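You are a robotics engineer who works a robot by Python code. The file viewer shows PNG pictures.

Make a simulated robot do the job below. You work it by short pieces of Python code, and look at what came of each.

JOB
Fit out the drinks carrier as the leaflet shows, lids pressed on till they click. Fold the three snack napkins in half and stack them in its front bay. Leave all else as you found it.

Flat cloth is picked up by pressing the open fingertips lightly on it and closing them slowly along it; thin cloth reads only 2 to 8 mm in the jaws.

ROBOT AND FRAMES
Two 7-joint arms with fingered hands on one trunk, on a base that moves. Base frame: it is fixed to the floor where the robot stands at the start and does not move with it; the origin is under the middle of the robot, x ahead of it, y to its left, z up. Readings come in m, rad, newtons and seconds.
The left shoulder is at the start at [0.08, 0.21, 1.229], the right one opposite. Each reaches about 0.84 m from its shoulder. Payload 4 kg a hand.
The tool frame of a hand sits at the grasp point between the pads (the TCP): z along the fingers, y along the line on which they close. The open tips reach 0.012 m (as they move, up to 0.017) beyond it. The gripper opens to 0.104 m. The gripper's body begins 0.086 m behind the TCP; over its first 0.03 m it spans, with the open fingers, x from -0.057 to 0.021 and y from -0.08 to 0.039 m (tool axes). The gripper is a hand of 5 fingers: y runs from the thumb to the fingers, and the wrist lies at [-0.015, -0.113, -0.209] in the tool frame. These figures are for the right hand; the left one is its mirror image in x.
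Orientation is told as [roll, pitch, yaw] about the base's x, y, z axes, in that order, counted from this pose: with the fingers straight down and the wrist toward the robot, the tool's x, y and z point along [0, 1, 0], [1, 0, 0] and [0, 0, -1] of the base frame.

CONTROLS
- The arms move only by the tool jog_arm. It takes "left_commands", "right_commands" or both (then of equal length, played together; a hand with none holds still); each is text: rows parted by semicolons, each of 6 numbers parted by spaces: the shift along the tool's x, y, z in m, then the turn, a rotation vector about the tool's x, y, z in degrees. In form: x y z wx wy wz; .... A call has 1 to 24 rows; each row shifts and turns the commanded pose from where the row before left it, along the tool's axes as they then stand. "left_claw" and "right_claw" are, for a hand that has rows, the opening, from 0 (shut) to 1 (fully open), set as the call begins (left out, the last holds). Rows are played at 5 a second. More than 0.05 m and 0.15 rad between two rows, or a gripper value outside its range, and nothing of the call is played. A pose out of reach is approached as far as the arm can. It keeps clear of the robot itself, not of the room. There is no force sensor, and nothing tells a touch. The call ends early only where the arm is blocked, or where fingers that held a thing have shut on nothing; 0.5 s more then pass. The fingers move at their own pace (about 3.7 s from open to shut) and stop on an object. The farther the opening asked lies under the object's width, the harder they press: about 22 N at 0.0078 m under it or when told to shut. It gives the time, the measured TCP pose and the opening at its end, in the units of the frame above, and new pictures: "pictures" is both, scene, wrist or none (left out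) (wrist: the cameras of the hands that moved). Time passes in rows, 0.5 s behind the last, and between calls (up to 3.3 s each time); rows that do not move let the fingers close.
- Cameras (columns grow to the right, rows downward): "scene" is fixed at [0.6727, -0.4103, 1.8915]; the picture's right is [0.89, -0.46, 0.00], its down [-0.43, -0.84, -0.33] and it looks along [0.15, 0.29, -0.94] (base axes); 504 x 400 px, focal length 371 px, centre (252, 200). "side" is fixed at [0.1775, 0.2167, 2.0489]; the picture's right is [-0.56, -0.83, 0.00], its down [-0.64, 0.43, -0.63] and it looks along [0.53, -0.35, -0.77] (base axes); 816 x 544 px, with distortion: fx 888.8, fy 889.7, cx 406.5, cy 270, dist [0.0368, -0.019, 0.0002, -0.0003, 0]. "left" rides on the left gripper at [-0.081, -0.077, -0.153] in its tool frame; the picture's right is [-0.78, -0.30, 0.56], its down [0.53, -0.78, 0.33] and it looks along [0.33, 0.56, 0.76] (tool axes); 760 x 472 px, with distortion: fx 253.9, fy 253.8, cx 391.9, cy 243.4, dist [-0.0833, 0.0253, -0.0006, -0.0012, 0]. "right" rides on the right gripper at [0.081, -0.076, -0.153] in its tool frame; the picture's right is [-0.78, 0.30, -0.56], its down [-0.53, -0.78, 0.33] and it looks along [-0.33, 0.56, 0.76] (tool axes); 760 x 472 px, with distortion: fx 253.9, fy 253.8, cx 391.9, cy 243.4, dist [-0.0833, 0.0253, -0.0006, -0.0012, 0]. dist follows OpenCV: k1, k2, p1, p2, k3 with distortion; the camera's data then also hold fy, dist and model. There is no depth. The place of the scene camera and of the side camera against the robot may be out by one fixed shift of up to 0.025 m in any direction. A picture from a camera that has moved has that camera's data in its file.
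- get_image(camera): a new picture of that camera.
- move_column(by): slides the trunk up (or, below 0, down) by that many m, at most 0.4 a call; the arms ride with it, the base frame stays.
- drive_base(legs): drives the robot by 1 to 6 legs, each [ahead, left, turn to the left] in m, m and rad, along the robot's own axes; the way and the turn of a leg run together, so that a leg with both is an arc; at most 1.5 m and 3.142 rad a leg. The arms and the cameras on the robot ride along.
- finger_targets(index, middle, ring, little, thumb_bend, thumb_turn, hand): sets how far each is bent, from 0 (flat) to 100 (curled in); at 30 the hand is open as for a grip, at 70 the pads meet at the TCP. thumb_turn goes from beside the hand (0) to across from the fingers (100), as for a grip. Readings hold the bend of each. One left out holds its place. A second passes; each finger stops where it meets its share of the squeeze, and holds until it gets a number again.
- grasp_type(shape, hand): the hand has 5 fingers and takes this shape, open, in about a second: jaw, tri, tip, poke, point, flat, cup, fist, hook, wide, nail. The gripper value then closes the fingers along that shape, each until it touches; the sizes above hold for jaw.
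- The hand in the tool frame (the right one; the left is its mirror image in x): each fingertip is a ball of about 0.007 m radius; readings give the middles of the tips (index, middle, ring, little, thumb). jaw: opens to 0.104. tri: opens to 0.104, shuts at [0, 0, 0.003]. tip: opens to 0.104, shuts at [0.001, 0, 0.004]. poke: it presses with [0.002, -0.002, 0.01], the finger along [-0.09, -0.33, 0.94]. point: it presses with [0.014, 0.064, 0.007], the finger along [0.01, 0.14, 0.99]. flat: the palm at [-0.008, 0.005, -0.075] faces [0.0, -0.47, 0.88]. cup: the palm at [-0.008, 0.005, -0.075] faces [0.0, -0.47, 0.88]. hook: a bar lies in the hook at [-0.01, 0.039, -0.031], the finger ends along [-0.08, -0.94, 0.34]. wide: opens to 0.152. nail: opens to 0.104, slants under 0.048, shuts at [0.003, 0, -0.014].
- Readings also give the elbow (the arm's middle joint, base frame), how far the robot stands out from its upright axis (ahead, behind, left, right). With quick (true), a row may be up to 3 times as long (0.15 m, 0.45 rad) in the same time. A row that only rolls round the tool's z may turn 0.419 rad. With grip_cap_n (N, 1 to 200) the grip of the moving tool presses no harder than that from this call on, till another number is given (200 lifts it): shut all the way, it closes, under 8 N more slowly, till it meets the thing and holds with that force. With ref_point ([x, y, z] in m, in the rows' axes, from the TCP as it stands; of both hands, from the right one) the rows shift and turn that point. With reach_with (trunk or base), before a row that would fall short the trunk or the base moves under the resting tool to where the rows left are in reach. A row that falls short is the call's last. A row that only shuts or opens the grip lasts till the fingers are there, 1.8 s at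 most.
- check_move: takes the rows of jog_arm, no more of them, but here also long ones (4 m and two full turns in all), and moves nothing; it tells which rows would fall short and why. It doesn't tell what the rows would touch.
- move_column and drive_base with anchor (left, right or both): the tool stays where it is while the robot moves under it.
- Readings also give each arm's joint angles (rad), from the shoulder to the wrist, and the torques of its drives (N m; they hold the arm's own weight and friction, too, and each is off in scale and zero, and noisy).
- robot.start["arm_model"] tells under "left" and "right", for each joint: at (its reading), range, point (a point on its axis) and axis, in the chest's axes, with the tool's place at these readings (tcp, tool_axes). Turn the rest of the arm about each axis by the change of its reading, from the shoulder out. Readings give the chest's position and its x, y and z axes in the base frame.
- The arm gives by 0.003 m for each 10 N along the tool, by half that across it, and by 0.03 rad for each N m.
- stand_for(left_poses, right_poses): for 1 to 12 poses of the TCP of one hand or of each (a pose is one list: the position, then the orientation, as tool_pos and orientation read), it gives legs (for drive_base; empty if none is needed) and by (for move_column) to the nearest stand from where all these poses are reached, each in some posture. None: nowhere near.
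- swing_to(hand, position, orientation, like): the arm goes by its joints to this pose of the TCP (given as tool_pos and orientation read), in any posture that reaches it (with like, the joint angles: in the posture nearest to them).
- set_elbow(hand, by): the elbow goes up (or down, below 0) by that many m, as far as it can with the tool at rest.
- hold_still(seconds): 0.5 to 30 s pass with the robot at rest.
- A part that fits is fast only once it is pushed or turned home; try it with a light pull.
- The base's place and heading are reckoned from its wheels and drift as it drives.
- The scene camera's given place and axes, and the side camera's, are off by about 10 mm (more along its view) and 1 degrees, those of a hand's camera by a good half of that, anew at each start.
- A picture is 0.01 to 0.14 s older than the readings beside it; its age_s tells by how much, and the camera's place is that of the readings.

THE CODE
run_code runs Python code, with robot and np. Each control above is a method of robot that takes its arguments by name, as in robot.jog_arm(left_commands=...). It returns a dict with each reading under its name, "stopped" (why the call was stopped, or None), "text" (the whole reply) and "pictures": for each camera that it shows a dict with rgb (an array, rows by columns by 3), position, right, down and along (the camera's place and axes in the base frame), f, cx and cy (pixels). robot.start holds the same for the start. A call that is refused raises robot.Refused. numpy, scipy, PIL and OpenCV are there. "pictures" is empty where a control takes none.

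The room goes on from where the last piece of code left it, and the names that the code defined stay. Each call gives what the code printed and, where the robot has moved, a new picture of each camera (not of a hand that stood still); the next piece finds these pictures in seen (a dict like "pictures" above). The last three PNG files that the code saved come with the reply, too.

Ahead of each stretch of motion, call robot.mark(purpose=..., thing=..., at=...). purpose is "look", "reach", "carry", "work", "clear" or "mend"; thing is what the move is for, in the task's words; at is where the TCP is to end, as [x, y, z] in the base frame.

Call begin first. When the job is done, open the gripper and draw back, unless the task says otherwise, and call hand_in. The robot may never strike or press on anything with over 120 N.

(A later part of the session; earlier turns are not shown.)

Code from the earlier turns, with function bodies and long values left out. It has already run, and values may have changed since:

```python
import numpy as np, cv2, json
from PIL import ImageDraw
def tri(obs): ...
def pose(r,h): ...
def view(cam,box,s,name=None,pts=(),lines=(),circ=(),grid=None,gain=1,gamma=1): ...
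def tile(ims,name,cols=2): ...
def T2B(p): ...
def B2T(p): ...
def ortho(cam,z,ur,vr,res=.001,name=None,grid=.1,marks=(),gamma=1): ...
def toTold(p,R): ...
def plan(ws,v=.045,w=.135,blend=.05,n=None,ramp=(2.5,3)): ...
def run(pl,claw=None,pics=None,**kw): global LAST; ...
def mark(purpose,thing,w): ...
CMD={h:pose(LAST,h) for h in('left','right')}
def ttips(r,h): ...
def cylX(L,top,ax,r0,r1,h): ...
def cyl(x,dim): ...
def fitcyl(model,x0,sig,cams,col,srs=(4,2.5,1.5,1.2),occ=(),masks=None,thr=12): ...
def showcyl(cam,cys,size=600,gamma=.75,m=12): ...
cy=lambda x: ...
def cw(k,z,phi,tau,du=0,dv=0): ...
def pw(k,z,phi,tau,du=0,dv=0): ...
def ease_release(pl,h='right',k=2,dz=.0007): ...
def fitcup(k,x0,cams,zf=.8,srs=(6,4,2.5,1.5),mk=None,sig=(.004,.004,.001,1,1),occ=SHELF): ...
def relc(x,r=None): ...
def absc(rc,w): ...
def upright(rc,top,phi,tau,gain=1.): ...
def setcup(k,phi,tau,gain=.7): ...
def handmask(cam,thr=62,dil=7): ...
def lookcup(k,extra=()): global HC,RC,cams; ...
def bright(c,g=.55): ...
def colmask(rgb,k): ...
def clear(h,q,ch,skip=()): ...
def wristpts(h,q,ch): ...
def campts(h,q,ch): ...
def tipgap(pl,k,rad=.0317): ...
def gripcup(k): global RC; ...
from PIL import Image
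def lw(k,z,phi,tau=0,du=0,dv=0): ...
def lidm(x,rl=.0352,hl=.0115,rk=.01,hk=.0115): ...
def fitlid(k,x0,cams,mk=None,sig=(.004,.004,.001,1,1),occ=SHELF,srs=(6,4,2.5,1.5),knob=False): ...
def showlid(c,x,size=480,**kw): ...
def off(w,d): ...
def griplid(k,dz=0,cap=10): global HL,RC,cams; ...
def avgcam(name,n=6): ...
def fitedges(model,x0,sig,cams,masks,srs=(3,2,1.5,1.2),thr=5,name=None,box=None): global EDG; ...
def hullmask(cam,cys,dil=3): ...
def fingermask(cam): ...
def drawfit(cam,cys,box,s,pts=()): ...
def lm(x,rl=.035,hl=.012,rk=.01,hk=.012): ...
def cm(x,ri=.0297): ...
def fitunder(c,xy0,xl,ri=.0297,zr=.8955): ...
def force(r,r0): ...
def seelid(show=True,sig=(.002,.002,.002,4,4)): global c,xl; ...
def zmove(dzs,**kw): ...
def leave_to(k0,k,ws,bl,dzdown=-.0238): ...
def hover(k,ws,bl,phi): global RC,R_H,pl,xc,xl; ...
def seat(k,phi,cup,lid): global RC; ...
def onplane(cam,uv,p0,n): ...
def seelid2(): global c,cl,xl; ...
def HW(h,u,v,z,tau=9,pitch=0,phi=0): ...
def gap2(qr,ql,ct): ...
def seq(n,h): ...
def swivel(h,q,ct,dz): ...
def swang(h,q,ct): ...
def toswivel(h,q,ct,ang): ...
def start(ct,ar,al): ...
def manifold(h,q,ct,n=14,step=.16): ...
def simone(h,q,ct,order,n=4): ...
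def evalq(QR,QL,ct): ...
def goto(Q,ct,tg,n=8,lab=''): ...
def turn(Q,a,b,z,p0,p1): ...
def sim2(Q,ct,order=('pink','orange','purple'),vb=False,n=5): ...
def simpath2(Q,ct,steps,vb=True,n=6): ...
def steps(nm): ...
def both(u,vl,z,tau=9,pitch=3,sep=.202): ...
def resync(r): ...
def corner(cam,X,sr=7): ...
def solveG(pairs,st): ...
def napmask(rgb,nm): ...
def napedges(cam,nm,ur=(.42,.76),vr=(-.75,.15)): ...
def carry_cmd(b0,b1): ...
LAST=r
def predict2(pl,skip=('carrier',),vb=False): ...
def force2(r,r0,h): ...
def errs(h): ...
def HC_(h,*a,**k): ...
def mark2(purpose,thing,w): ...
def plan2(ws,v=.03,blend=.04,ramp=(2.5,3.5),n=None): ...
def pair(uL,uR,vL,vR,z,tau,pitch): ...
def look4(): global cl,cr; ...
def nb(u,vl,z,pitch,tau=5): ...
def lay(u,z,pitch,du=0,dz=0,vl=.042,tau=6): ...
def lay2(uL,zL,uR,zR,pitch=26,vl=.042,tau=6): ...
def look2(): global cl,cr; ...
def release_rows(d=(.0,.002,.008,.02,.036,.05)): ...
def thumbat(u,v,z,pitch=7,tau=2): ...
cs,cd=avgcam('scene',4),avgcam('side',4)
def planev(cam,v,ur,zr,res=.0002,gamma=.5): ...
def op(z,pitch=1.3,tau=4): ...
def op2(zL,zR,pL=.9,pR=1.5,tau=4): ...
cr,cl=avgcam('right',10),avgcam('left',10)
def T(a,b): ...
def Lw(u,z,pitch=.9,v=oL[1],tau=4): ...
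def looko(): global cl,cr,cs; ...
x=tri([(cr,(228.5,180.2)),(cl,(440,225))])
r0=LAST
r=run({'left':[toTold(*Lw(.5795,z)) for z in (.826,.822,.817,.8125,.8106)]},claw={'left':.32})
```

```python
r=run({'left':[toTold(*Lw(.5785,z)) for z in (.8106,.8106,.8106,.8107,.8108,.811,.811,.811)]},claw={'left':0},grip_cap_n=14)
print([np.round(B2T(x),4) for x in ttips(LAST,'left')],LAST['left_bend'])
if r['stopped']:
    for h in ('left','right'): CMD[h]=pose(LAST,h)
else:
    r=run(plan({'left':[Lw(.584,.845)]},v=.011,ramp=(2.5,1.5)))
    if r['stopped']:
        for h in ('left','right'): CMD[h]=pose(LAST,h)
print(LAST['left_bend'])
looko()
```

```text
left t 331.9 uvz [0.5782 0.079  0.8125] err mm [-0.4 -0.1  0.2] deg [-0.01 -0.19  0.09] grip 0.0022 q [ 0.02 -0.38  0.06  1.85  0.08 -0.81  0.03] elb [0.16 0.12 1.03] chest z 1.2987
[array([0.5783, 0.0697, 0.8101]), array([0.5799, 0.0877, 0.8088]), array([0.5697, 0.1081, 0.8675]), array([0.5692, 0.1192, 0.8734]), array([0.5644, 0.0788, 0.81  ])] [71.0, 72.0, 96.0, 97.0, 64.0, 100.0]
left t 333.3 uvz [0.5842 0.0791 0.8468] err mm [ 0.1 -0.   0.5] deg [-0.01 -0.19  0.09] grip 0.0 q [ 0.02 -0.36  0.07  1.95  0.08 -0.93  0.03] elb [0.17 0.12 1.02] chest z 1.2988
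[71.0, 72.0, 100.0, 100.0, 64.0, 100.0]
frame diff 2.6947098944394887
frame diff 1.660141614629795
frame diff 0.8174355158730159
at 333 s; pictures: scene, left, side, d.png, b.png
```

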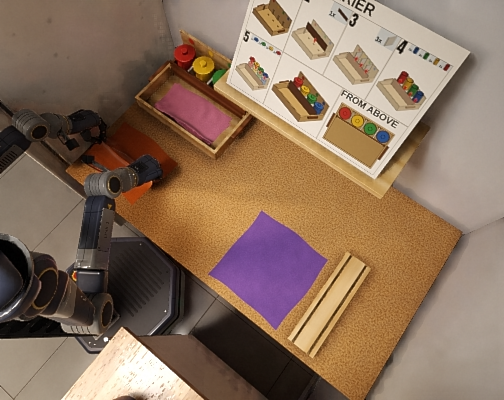

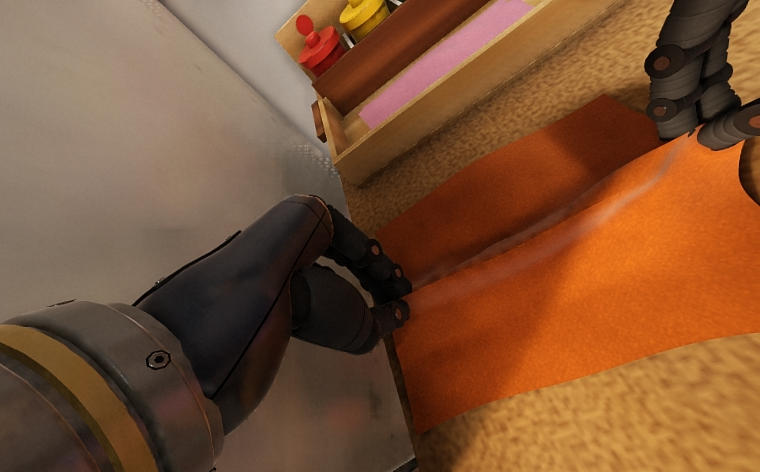

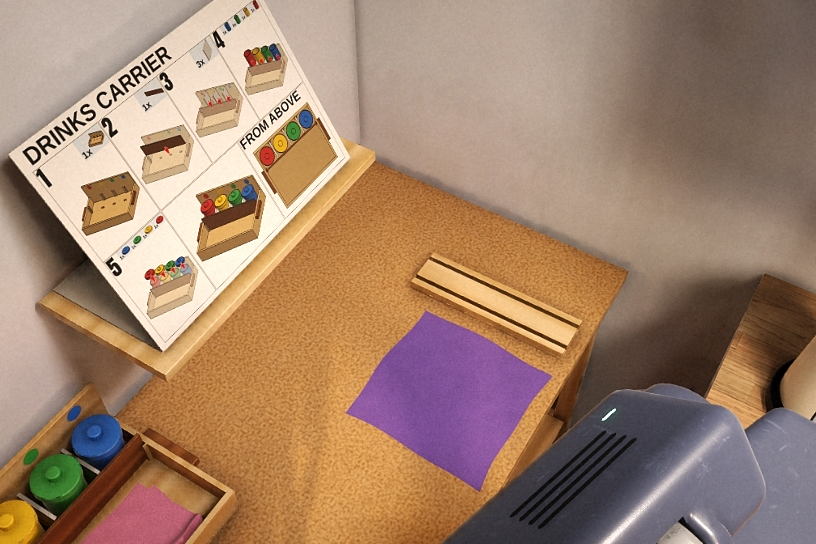

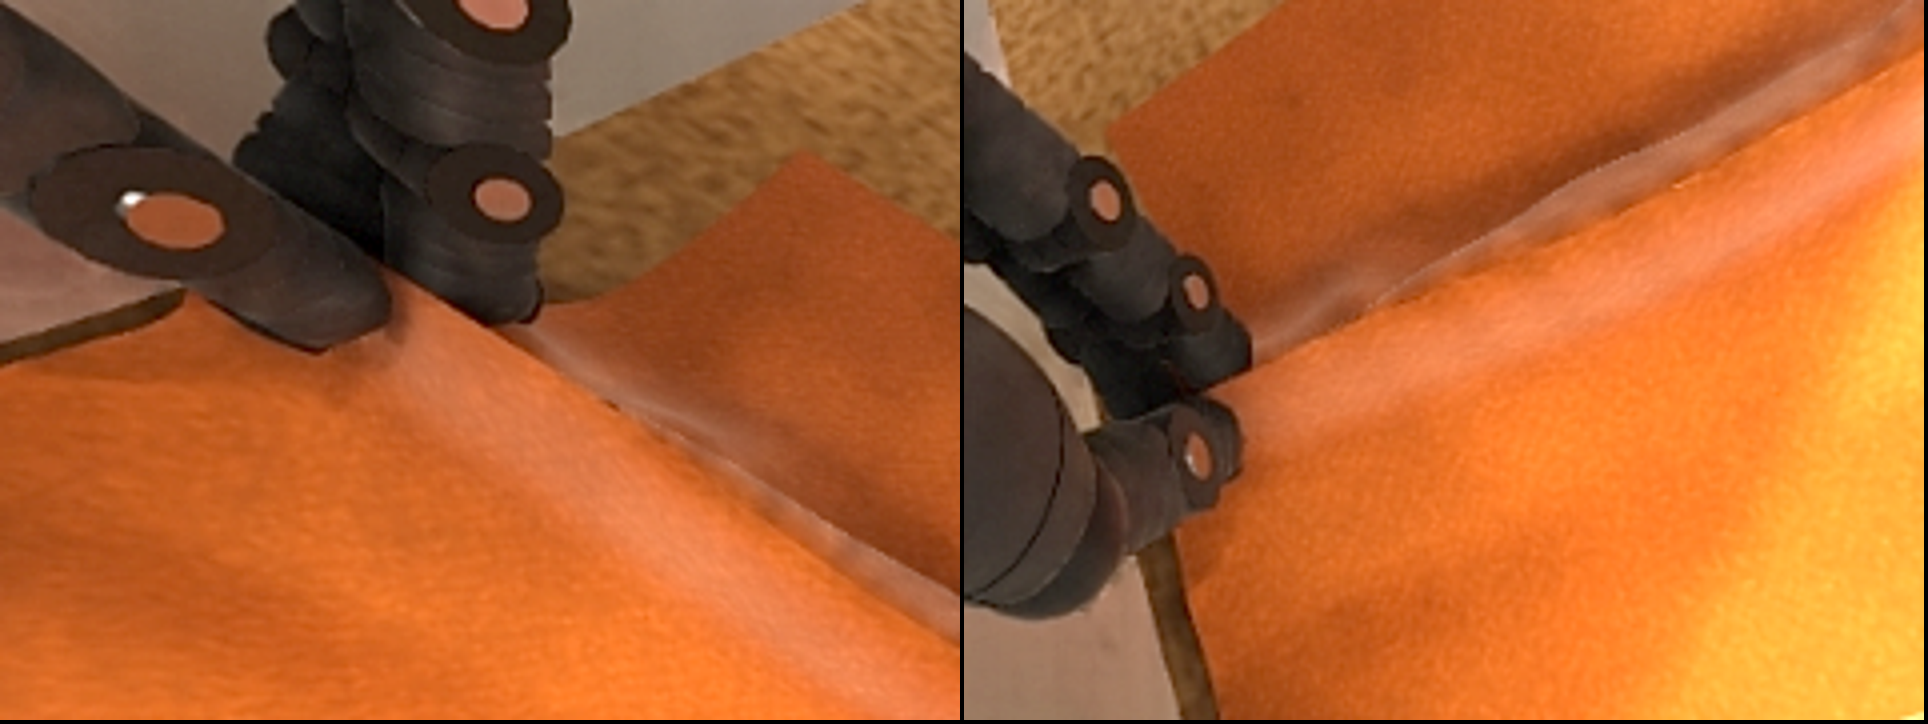

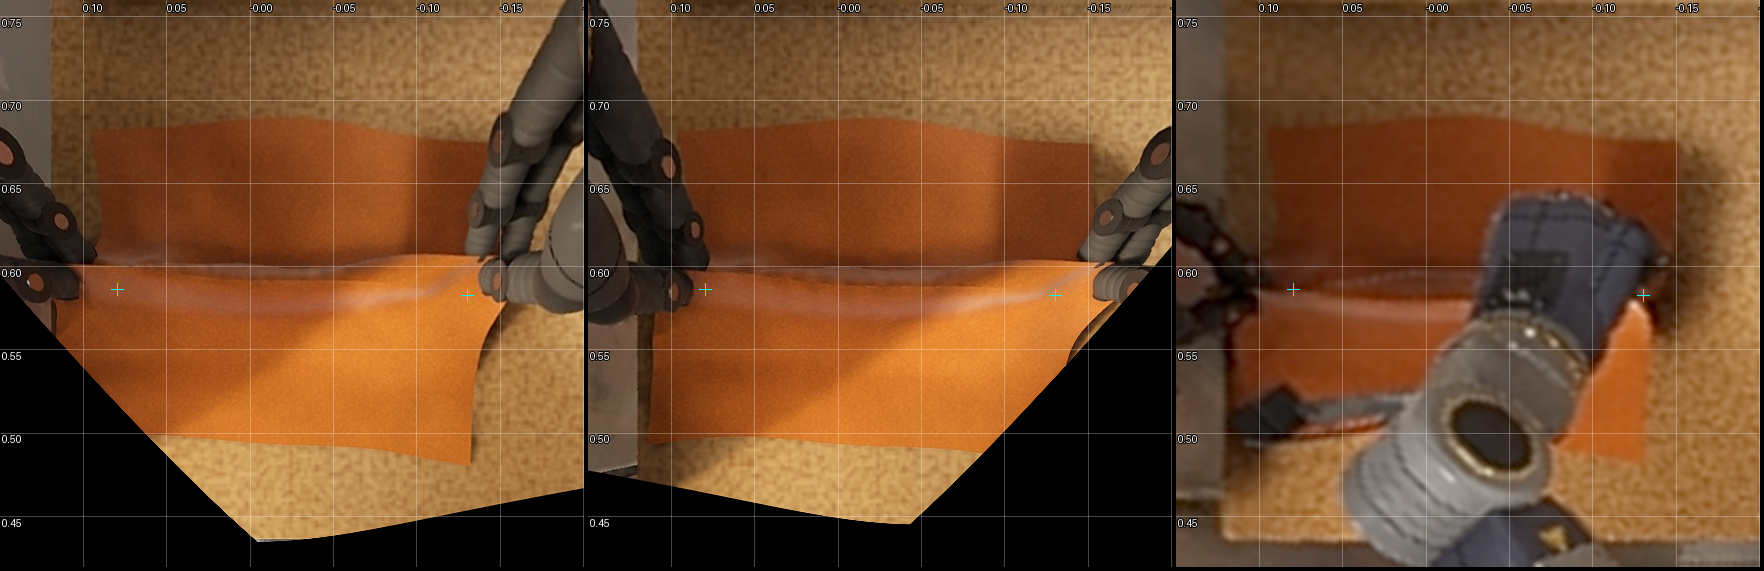

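```python
SEP=.2095
mark('carry','orange napkin',HW('right',.811,.034-SEP,.853,6,26))
ws=[nb(.586,.079,.90,3,4.2),nb(.61,.074,.95,6,4.8),nb(.67,.055,.975,11,5.3)]
pl=plan2(ws,v=.024,blend=.04,ramp=(3,4)); predict2(pl)
r=run(pl)
if r['stopped']:
    for h in ('left','right'): CMD[h]=pose(LAST,h)
cr,cl,cs=avgcam('right',4),avgcam('left',4),avgcam('scene',2)
def planeu(cam,u,vr,zr,res=.0005,gamma=.6):
    vs=np.arange(vr[1],vr[0],-res); zs=np.arange(zr[1],zr[0],-res); ZZ,VV=np.meshgrid(zs,vs,indexing='ij')
    X=T2B(np.stack([np.full(VV.size,u),VV.ravel(),ZZ.ravel()],1)); q=cam.proj(X)-.5; c=(X-cam.pos)@cam.R; q[(c[:,2]<0.01)|(np.hypot(c[:,0],c[:,1])>2.2*c[:,2])]=-100
    im=cv2.remap(cam.rgb,q[:,0].reshape(VV.shape).astype('f4'),q[:,1].reshape(VV.shape).astype('f4'),cv2.INTER_CUBIC)
    im=Image.fromarray(((im/255.)**gamma*255).astype('u1')); d=ImageDraw.Draw(im,'RGBA')
    for v in np.arange(np.ceil(vr[0]/.05)*.05,vr[1],.05): x=(vr[1]-v)/res; d.line([x,0,x,im.height],fill=(255,255,255,60)); d.text((x+2,2),f'{v:.2f}',fill=(255,255,255),stroke_width=1,stroke_fill=(0,0,0))
    for z in np.arange(np.ceil(zr[0]/.02)*.02,zr[1],.02): y=(zr[1]-z)/res; d.line([0,y,im.width,y],fill=(255,255,255,60)); d.text((2,y),f'{z:.2f}',fill=(255,255,255),stroke_width=1,stroke_fill=(0,0,0))
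    return im
tile([planeu(c,.67,(-.22,.12),(.80,1.0)) for c in (cr,cl,cs)],'a.png',cols=2)
```

```text
left rows 11 dmax 0.303 q [-0.01  0.    0.03  2.06 -0.   -1.22  0.13] elb [0.27 0.11 1.  ] (0.038, 'fore', 'cab', 0)
right rows 11 dmax 0.363 q [-0.49  0.22 -0.05  1.83 -0.26 -1.25  0.45] elb [ 0.28 -0.29  1.  ] (0.045, 'elbow', 'counter', 0)
ikerr 0.0 gap (0.011, 'cam', 'cam', 0) cams 0.016
left t 336.0 uvz [0.6745 0.0545 0.9769] err mm [-0.1 -0.2  0.6] deg [ 0.01 -0.05 -0.19] grip 0.0 q [-0.   -0.    0.03  2.07  0.   -1.22  0.12] elb [0.27 0.11 1.  ] chest z 1.2988
right t 336.0 uvz [ 0.6685 -0.1542  0.976 ] err mm [-0.3 -0.2  0. ] deg [-0.07 -0.05 -0.04] grip 0.0046 q [-0.49  0.21 -0.06  1.84 -0.27 -1.26  0.46] elb [ 0.28 -0.29  1.  ] chest z 1.2988
frame diff 2.819472940826643
frame diff 1.5466835786500148
frame diff 0.8387070105820106
at 337 s; pictures: scene, right, left, side, a.png
```

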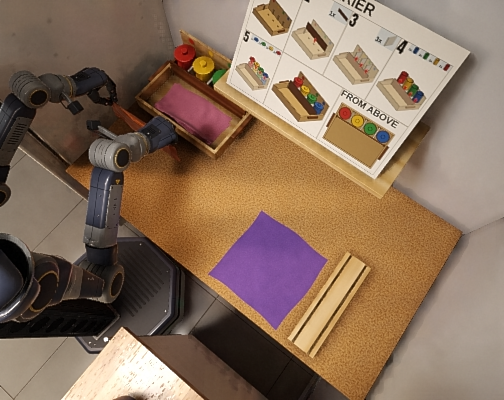

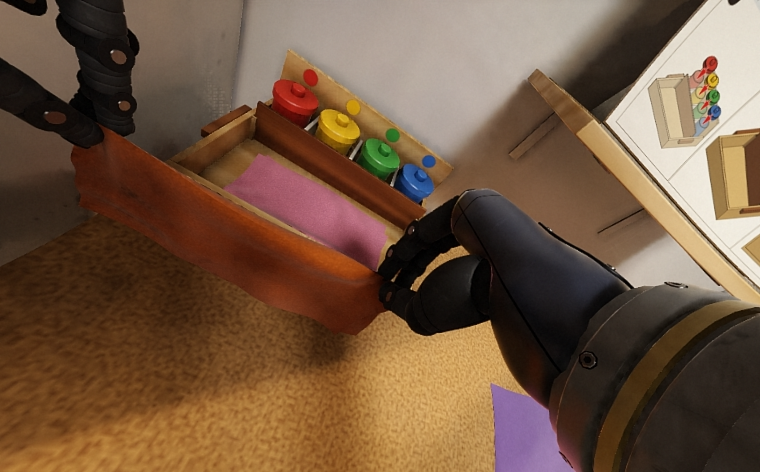

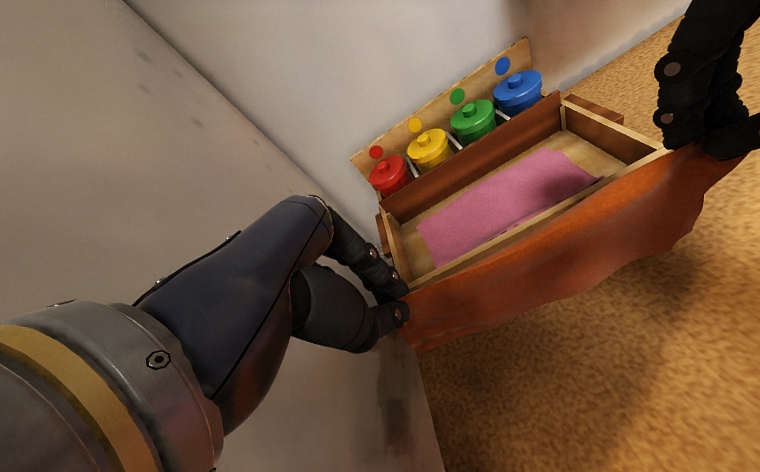

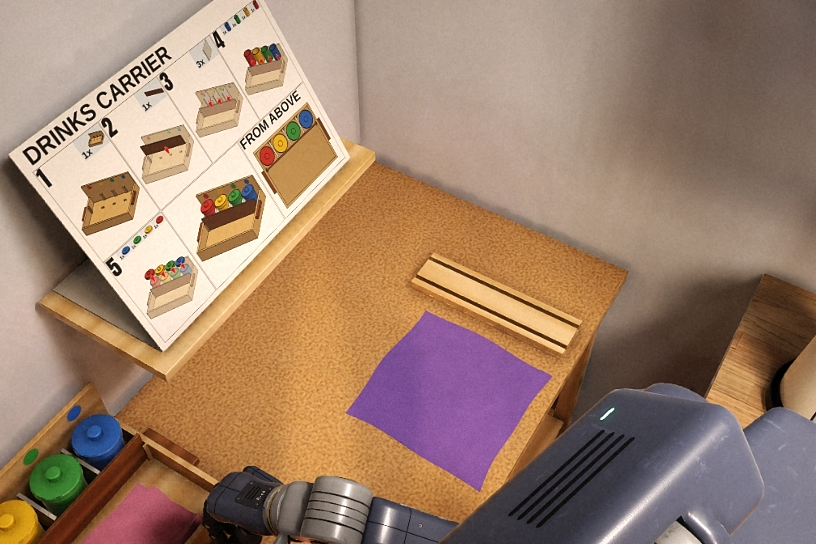

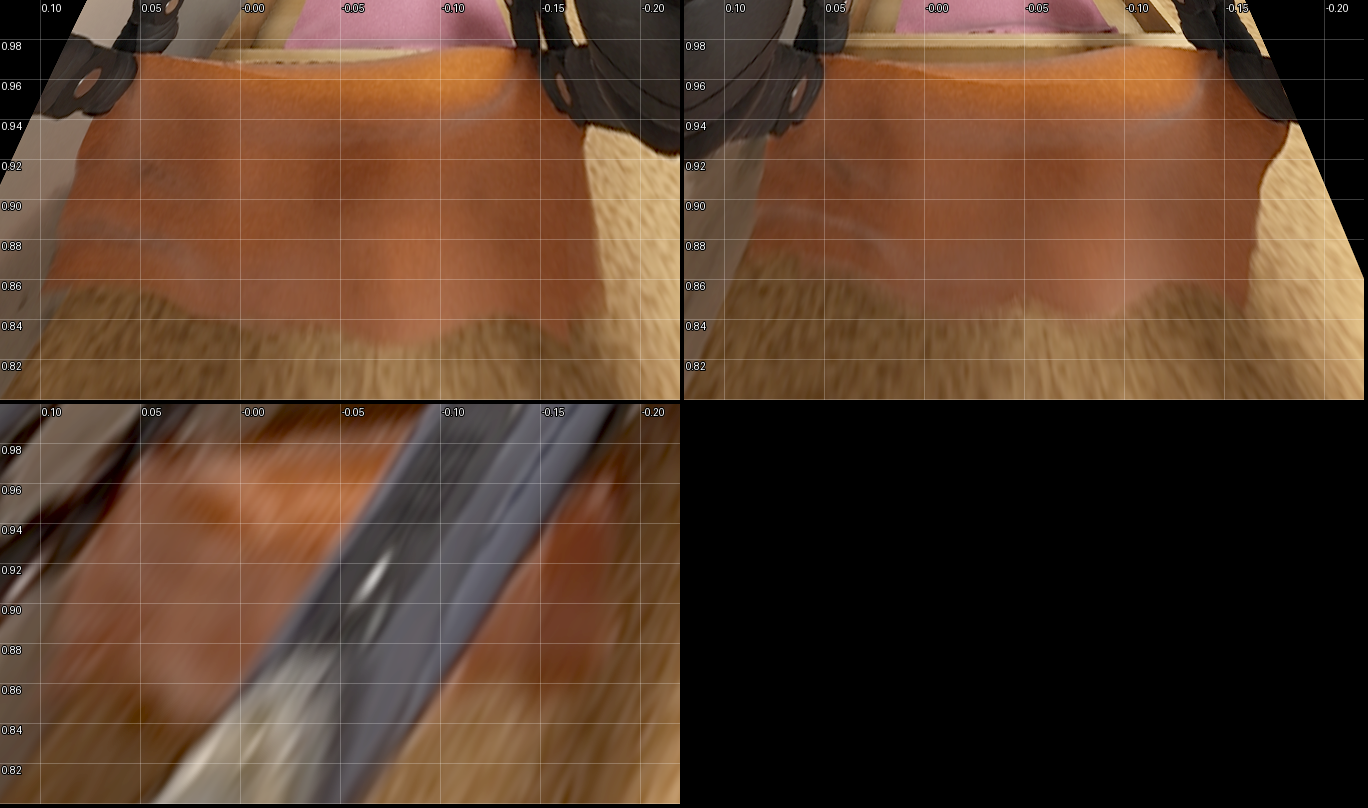

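```python
tile([view(cr,(50,110,170,230),7,gain=1.6,gamma=.7,grid=10),view(cl,(370,270,490,390),7,gain=1.6,gamma=.7,grid=10),view(cr,(290,240,410,360),7,gain=1.3,gamma=.7,grid=10),view(cl,(630,140,750,260),7,gain=1.3,gamma=.7,grid=10)],'a.png',cols=2)
view(cs,(90,85,200,185),8,name='b.png',gamma=.7,grid=10)
```

```text
at 337 s; pictures: a.png, b.png
```

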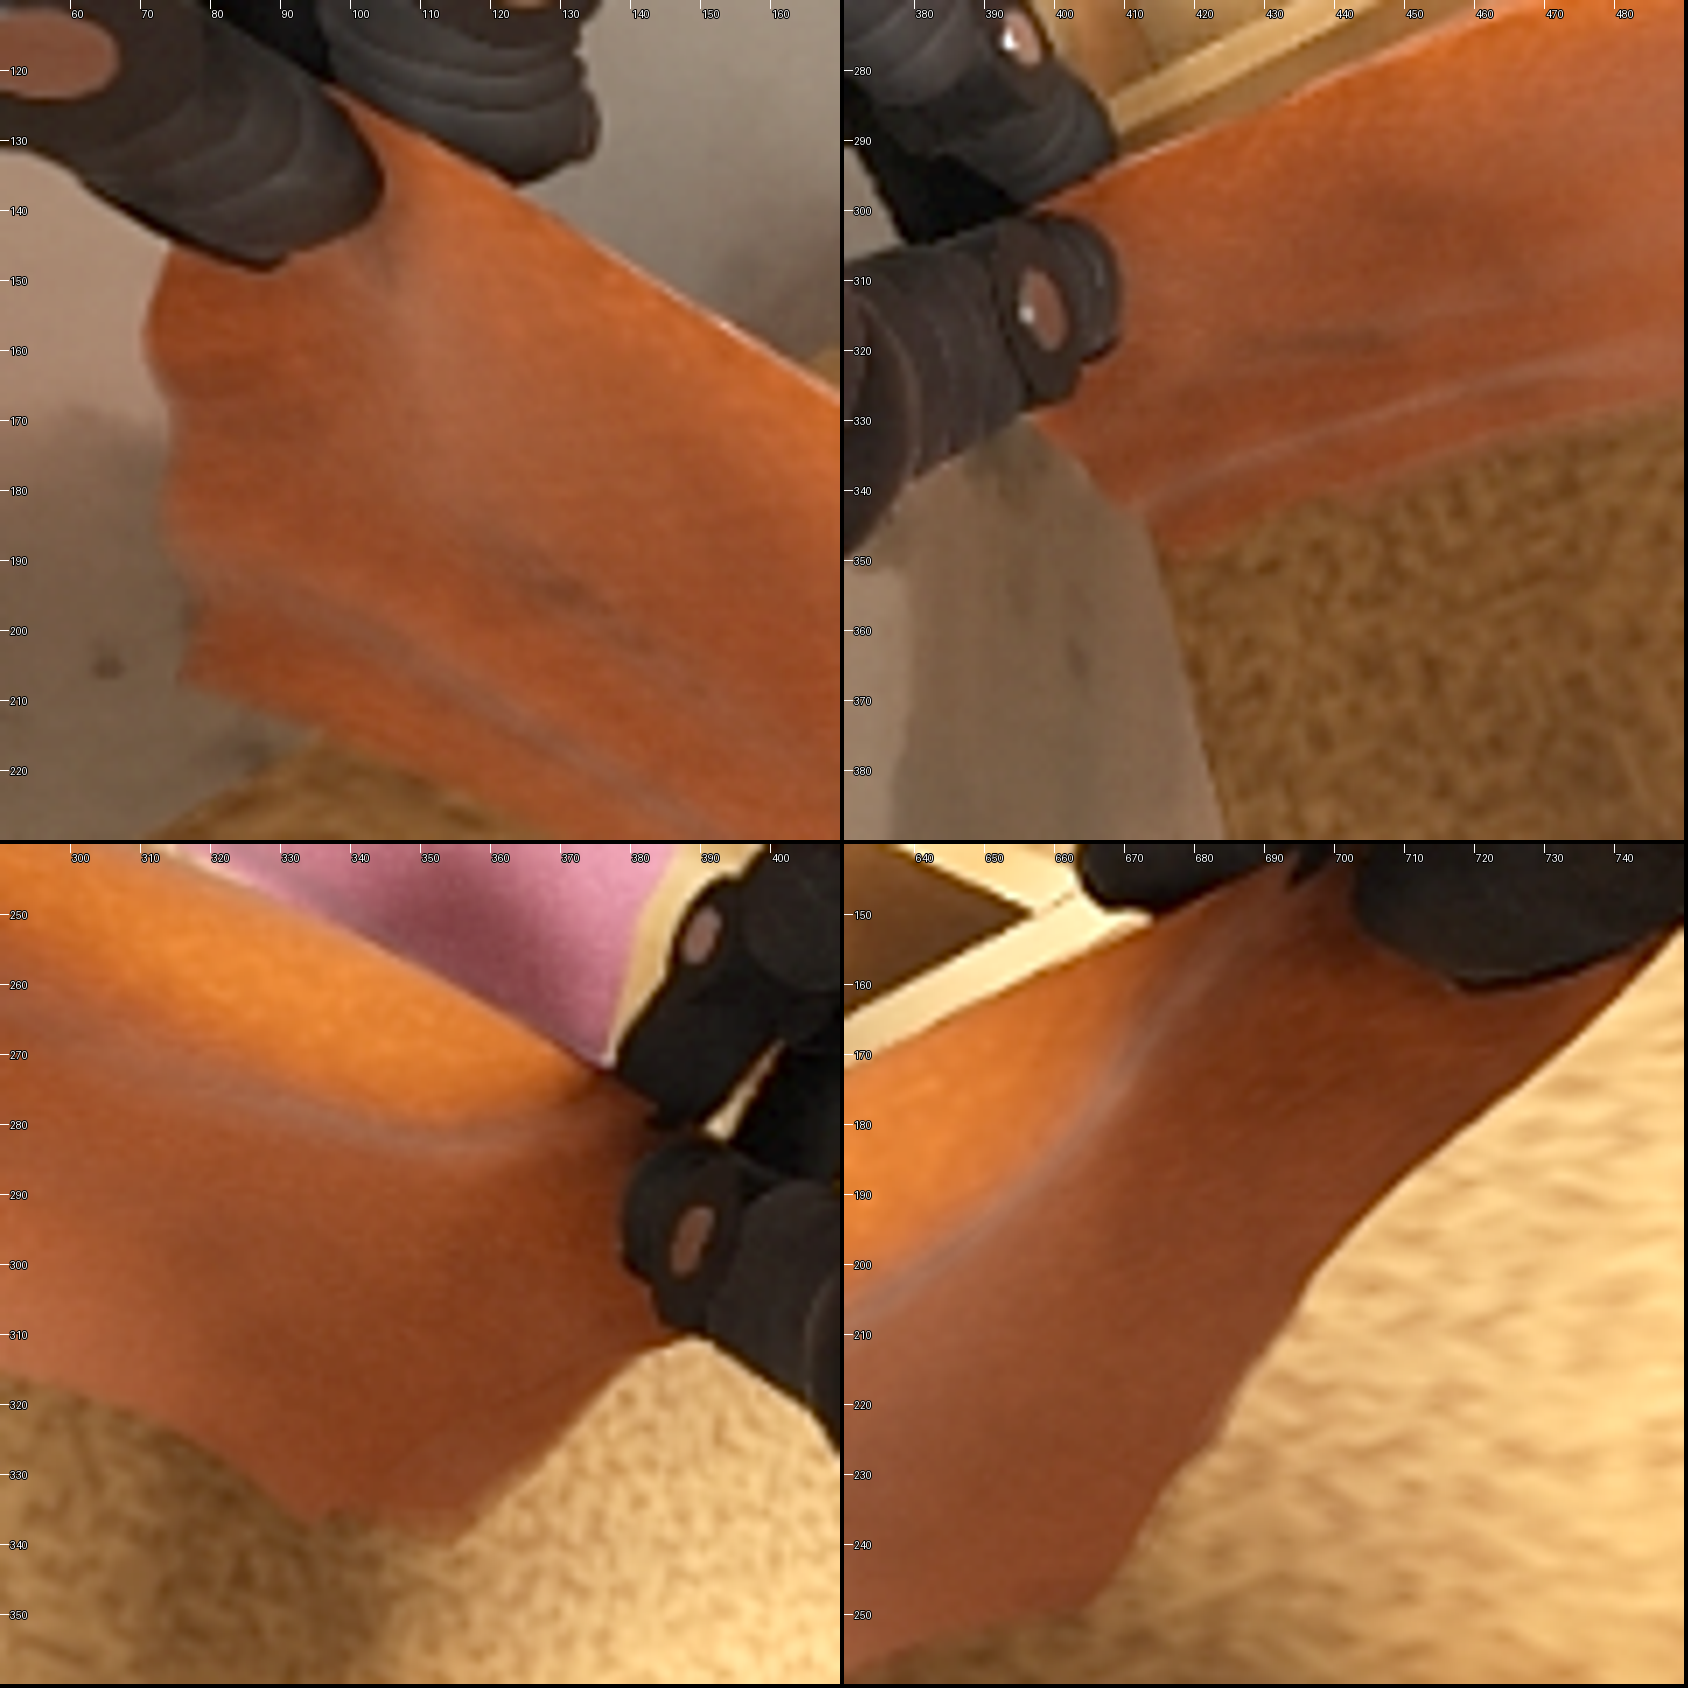

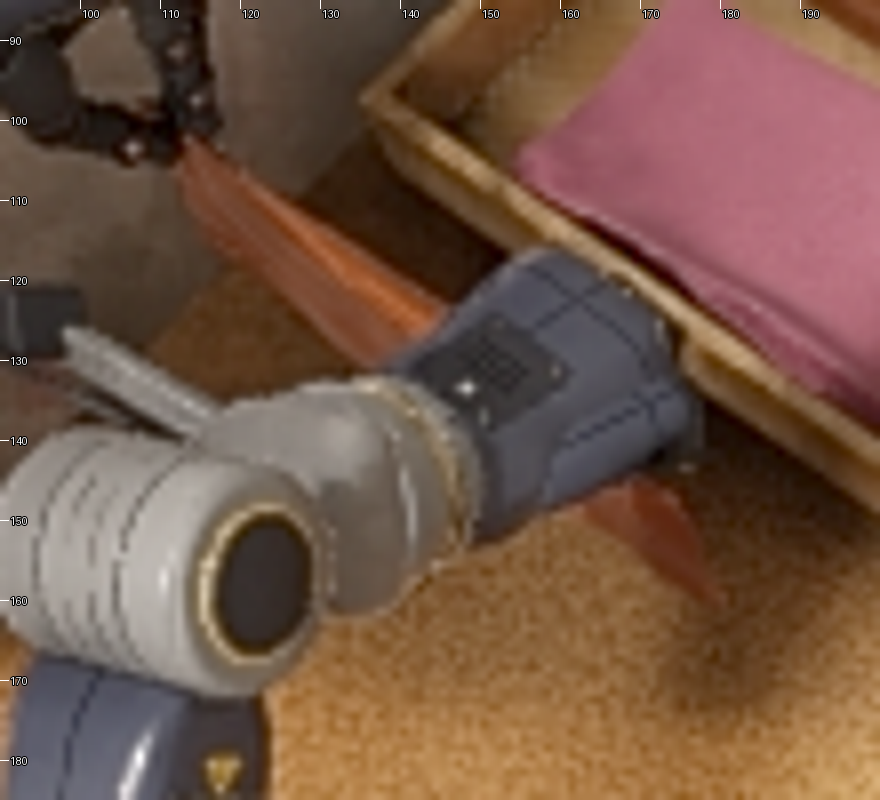

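```python
for nm,o in [('L',[(cr,(76,207)),(cl,(416,350))]),('R',[(cr,(354,340)),(cl,(665,249))]),('R2',[(cr,(334,337)),(cl,(665,249))]),('Rs',[(cr,(354,340)),(cs,(180,160))])]:
    x=tri(o); print(nm,np.round(B2T(x[0]),4),x[1])
for h in ('left','right'): print(h,[np.round(B2T(x),4) for x in ttips(LAST,h)])
VL=.031
ws=[lay(.745,.988,17,vl=VL+.006),lay(.80,.988,22,vl=VL),lay(.895,.958,26,vl=VL)]
pl=plan2(ws,v=.026,blend=.04,ramp=(3,4)); predict2(pl,vb=True)
```

```text
L [0.6672 0.0918 0.8676] [ 1.8 -2.9  1.   4.7]
R [ 0.7133 -0.2222  0.7309] [-1.1  1.7 -0.4 -1.6]
R2 [ 0.6694 -0.1612  0.8405] [ 1.8 -2.7  0.7  2.5]
Rs [ 0.6655 -0.1775  0.859 ] [ 0.2 -1.  -1.2  2.7]
left [array([0.6752, 0.0481, 0.9741]), array([0.6745, 0.0608, 0.9718]), array([0.6577, 0.0854, 1.0385]), array([0.6557, 0.0973, 1.0411]), array([0.6618, 0.0533, 0.9711])]
right [array([ 0.676 , -0.1465,  0.9747]), array([ 0.6748, -0.1623,  0.9728]), array([ 0.6509, -0.1849,  1.0375]), array([ 0.65  , -0.1976,  1.0408]), array([ 0.6623, -0.1522,  0.973 ])]
0 [0.678 0.054 0.977] [ 0.673 -0.155  0.977] 0.2087
1 [0.69  0.051 0.979] [ 0.684 -0.158  0.979] 0.2087
2 [0.709 0.046 0.982] [ 0.704 -0.162  0.982] 0.2088
3 [0.733 0.041 0.986] [ 0.728 -0.168  0.986] 0.2087
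4 [0.757 0.036 0.989] [ 0.751 -0.172  0.988] 0.2087
5 [0.781 0.033 0.989] [ 0.776 -0.175  0.989] 0.2087
6 [0.805 0.031 0.987] [ 0.8   -0.177  0.986] 0.2087
7 [0.829 0.031 0.981] [ 0.824 -0.178  0.981] 0.2087
8 [0.852 0.031 0.974] [ 0.847 -0.178  0.974] 0.2087
9 [0.873 0.031 0.968] [ 0.868 -0.178  0.967] 0.2087
10 [0.887 0.031 0.963] [ 0.882 -0.178  0.963] 0.2087
11 [0.896 0.031 0.96 ] [ 0.891 -0.178  0.96 ] 0.2087
12 [0.899 0.031 0.959] [ 0.894 -0.178  0.959] 0.2087
left rows 13 dmax 0.466 q [-0.01  0.5   0.02  1.23 -0.09 -0.64  0.21] elb [0.41 0.09 1.03] (0.026, 'elbow', 'cab', 7)
right rows 13 dmax 0.511 q [-0.34  0.67  0.01  0.98 -0.28 -0.57  0.43] elb [ 0.41 -0.27  1.05] (0.022, 'palm', 'shelf', 8)
ikerr 0.0 gap (0.011, 'cam', 'cam', 9) cams 0.016
at 337 s; pictures: none, as the robot has not moved
```

```python
ws=[lay(.745,.986,17,vl=VL+.008),lay(.80,.986,22,vl=VL+.003),lay(.865,.972,26,vl=VL),lay(.908,.956,27,vl=VL)]
pl=plan2(ws,v=.026,blend=.04,ramp=(3,5)); predict2(pl)
r=run(pl)
if r['stopped']:
    for h in ('left','right'): CMD[h]=pose(LAST,h)
cr,cl,cs=avgcam('right',4),avgcam('left',4),avgcam('scene',2)
tile([planeu(c,.908,(-.25,.10),(.79,.98)) for c in (cr,cl,cs)],'a.png',cols=2)
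```

```text
left rows 14 dmax 0.478 q [-0.01  0.53  0.02  1.17 -0.1  -0.59  0.21] elb [0.42 0.09 1.03] (0.026, 'elbow', 'cab', 7)
right rows 14 dmax 0.523 q [-0.33  0.71  0.02  0.9  -0.31 -0.51  0.45] elb [ 0.42 -0.27  1.06] (0.021, 'palm', 'shelf', 8)
ikerr 0.0 gap (0.01, 'cam', 'cam', 10) cams 0.015
left t 340.6 uvz [0.9118 0.0304 0.9574] err mm [-0.3 -0.2  0.1] deg [ 0.21  0.26 -0.15] grip 0.0 q [-0.01  0.52  0.02  1.2  -0.09 -0.6   0.2 ] elb [0.42 0.09 1.03] chest z 1.2988
right t 340.6 uvz [ 0.9073 -0.1779  0.9578] err mm [0.5 0.1 0.8] deg [-0.02  0.03  0.21] grip 0.0044 q [-0.33  0.7   0.01  0.93 -0.3  -0.53  0.44] elb [ 0.42 -0.27  1.06] chest z 1.2988
frame diff 10.498300438596491
frame diff 4.797496654772525
frame diff 0.8445866402116402
at 341 s; pictures: scene, right, left, side, a.png
```

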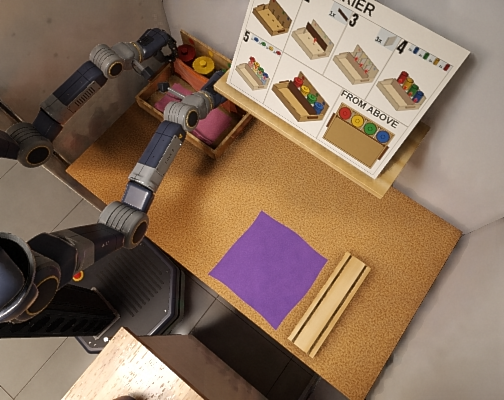

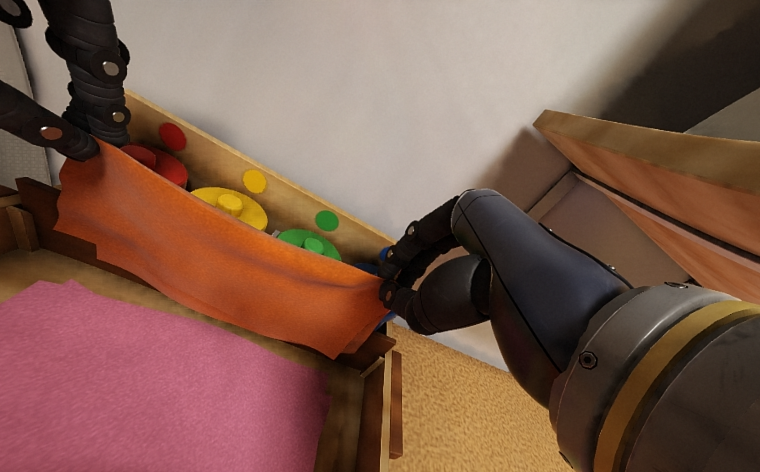

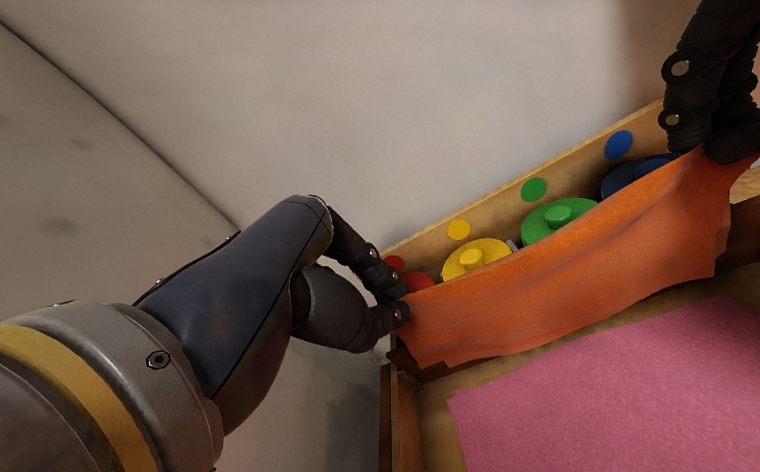

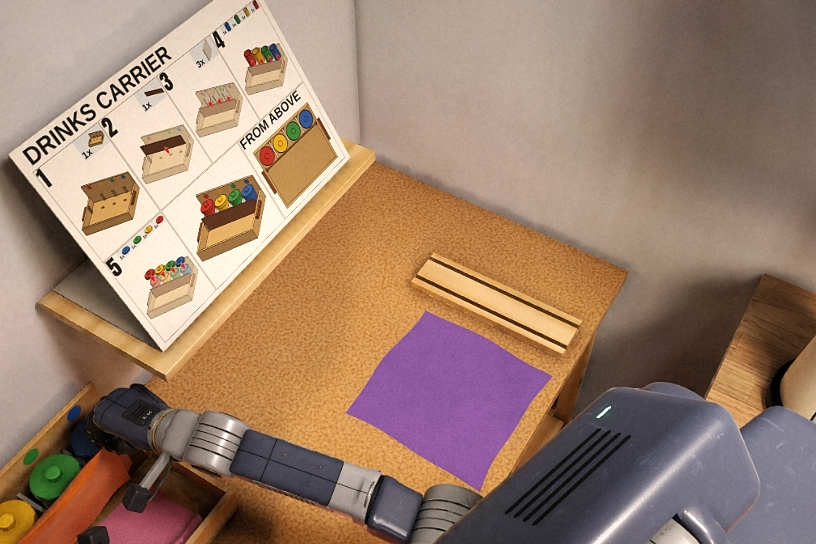

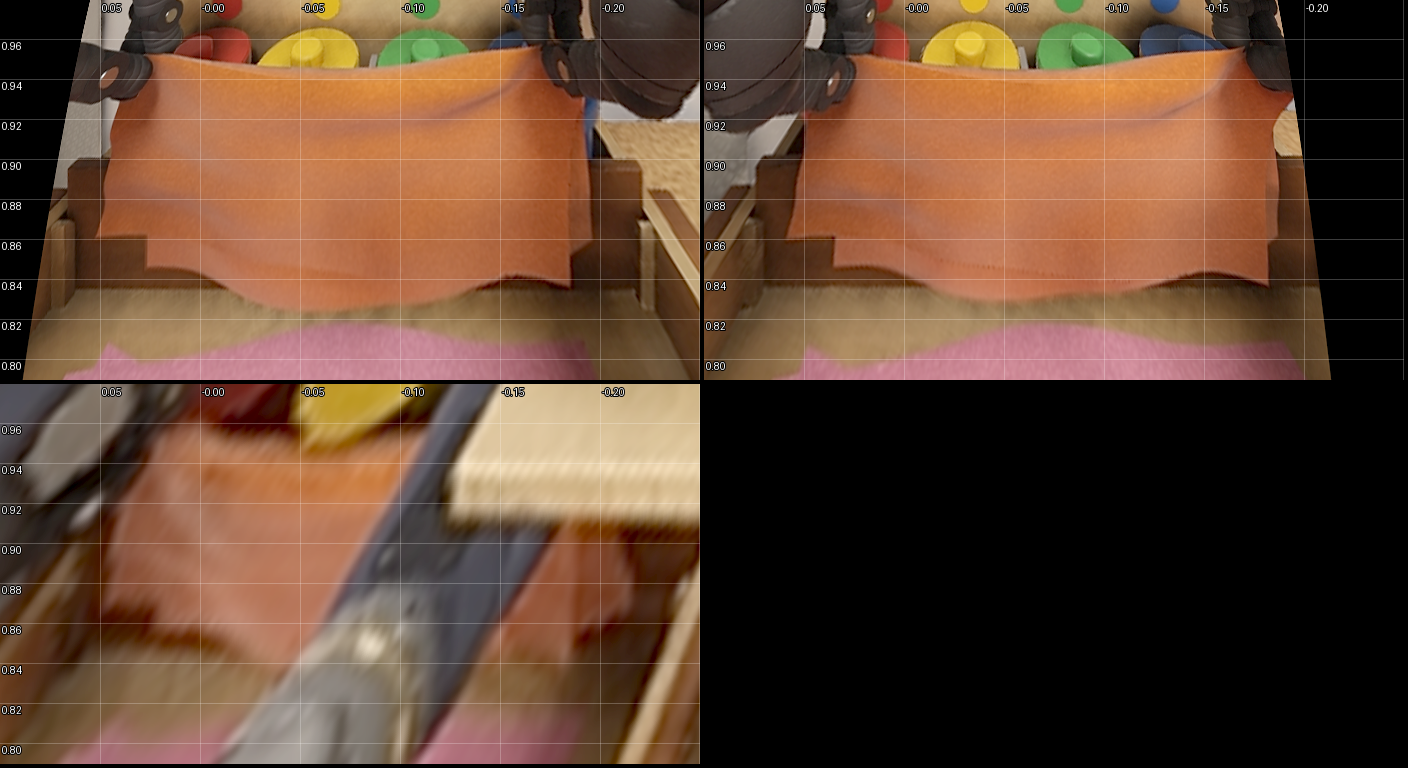

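```python
def inv(cam,v,z,u=.908): return tuple(cam.proj(T2B(np.array([[u,v,z]])))[0])
P={'nearL':((.0525,.8605),(.0585,.8605)),'farL':((.027,.8465),(.035,.847)),'nearR':((-.185,.8365),(-.1815,.8365)),'farR':((-.196,.860),(-.1865,.861))}
for k,(a,b) in P.items():
    x=tri([(cr,inv(cr,*a)),(cl,inv(cl,*b))]); print(k,np.round(B2T(x[0]),4),x[1])
for h in ('left','right'): print(h,[np.round(B2T(x),4) for x in ttips(LAST,h)])
view(cd,(0,420,240,544),6,name='b.png',gamma=.7)
```

```text
nearL [0.9225 0.0686 0.8393] [-0.2  0.4 -0.1 -0.7]
farL [0.928  0.0457 0.8153] [-0.3  0.5 -0.1 -0.7]
nearR [ 0.9149 -0.1888  0.8248] [-0.2  0.3 -0.1 -0.3]
farR [ 0.928  -0.2083  0.8305] [-0.3  0.5 -0.1 -0.4]
left [array([0.9116, 0.0241, 0.954 ]), array([0.9124, 0.0385, 0.9541]), array([0.8782, 0.0612, 1.0118]), array([0.8753, 0.0731, 1.0136]), array([0.9011, 0.0288, 0.9485])]
right [array([ 0.9141, -0.1704,  0.9593]), array([ 0.9132, -0.1869,  0.9567]), array([ 0.8729, -0.2088,  1.0116]), array([ 0.8709, -0.2215,  1.0144]), array([ 0.9023, -0.1751,  0.9552])]
at 341 s; pictures: b.png
```

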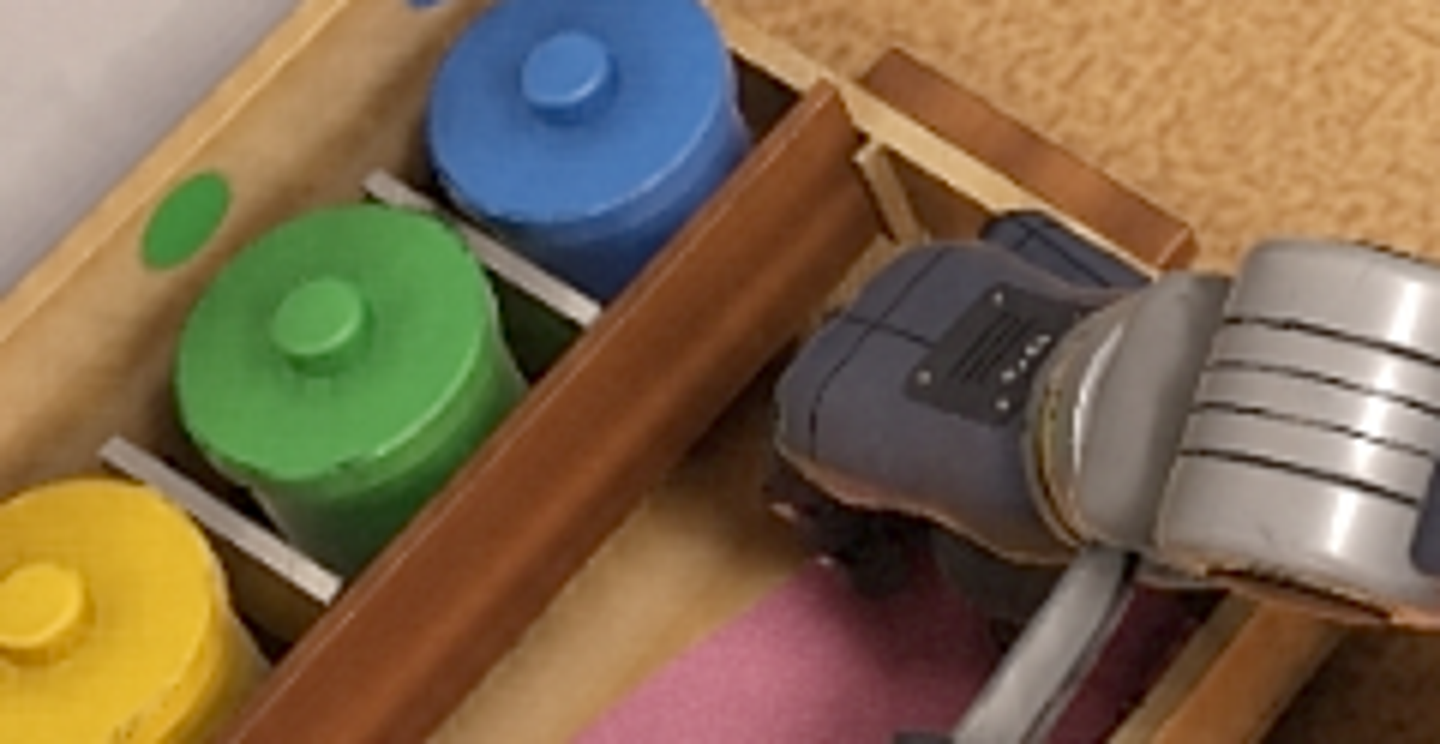

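```python
def L2(u,z,pitch=26,vl=VL,du=.004,dzl=0): return {'left':HW('left',u+du,vl,z+dzl,6,pitch),'right':HW('right',u,vl-SEP,z,6,pitch)}
ws=[L2(.903,.941,27,dzl=-.002),L2(.891,.928,dzl=-.003),L2(.866,.912,dzl=-.002),L2(.834,.882),L2(.808,.854)]
pl=plan2(ws,v=.016,blend=.015,ramp=(2,2.5)); predict2(pl)
r=run(pl)
if r['stopped']:
    for h in ('left','right'): CMD[h]=pose(LAST,h)
def lookb():
    global cr,cl,cs
    cr,cl,cs=avgcam('right',3),avgcam('left',3),avgcam('scene',2)
    tile([ortho(c,.816,(.72,.98),(-.28,.12),res=.0005,grid=.05,gamma=.6) for c in (cr,cl,cs)],'a.png',cols=2)
lookb()
```

```text
left rows 12 dmax 0.479 q [-0.07  0.17  0.05  1.31 -0.2  -0.38  0.34] elb [0.32 0.1  1.  ] (0.027, 'elbow', 'cab', 4)
right rows 12 dmax 0.522 q [-0.43  0.35  0.07  1.1  -0.52 -0.39  0.67] elb [ 0.32 -0.28  1.01] (0.029, 'link', 'shelf', 0)
ikerr 0.0 gap (0.01, 'cam', 'cam', 0) cams 0.015
left t 347.3 uvz [0.8125 0.0301 0.8553] err mm [ 0.4 -0.5  0. ] deg [ 0.23 -0.04 -0.08] grip 0.0 q [-0.08  0.17  0.05  1.31 -0.21 -0.38  0.34] elb [0.32 0.1  1.  ] chest z 1.2988
right t 347.3 uvz [ 0.807 -0.178  0.855] err mm [0.2 0.  0. ] deg [ 0.02 -0.17  0.1 ] grip 0.0044 q [-0.44  0.34  0.08  1.1  -0.52 -0.39  0.68] elb [ 0.32 -0.28  1.01] chest z 1.2988
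frame diff 2.154293041926851
frame diff 4.798246543264942
frame diff 0.8207142857142857
at 347 s; pictures: scene, right, left, side, a.png
```

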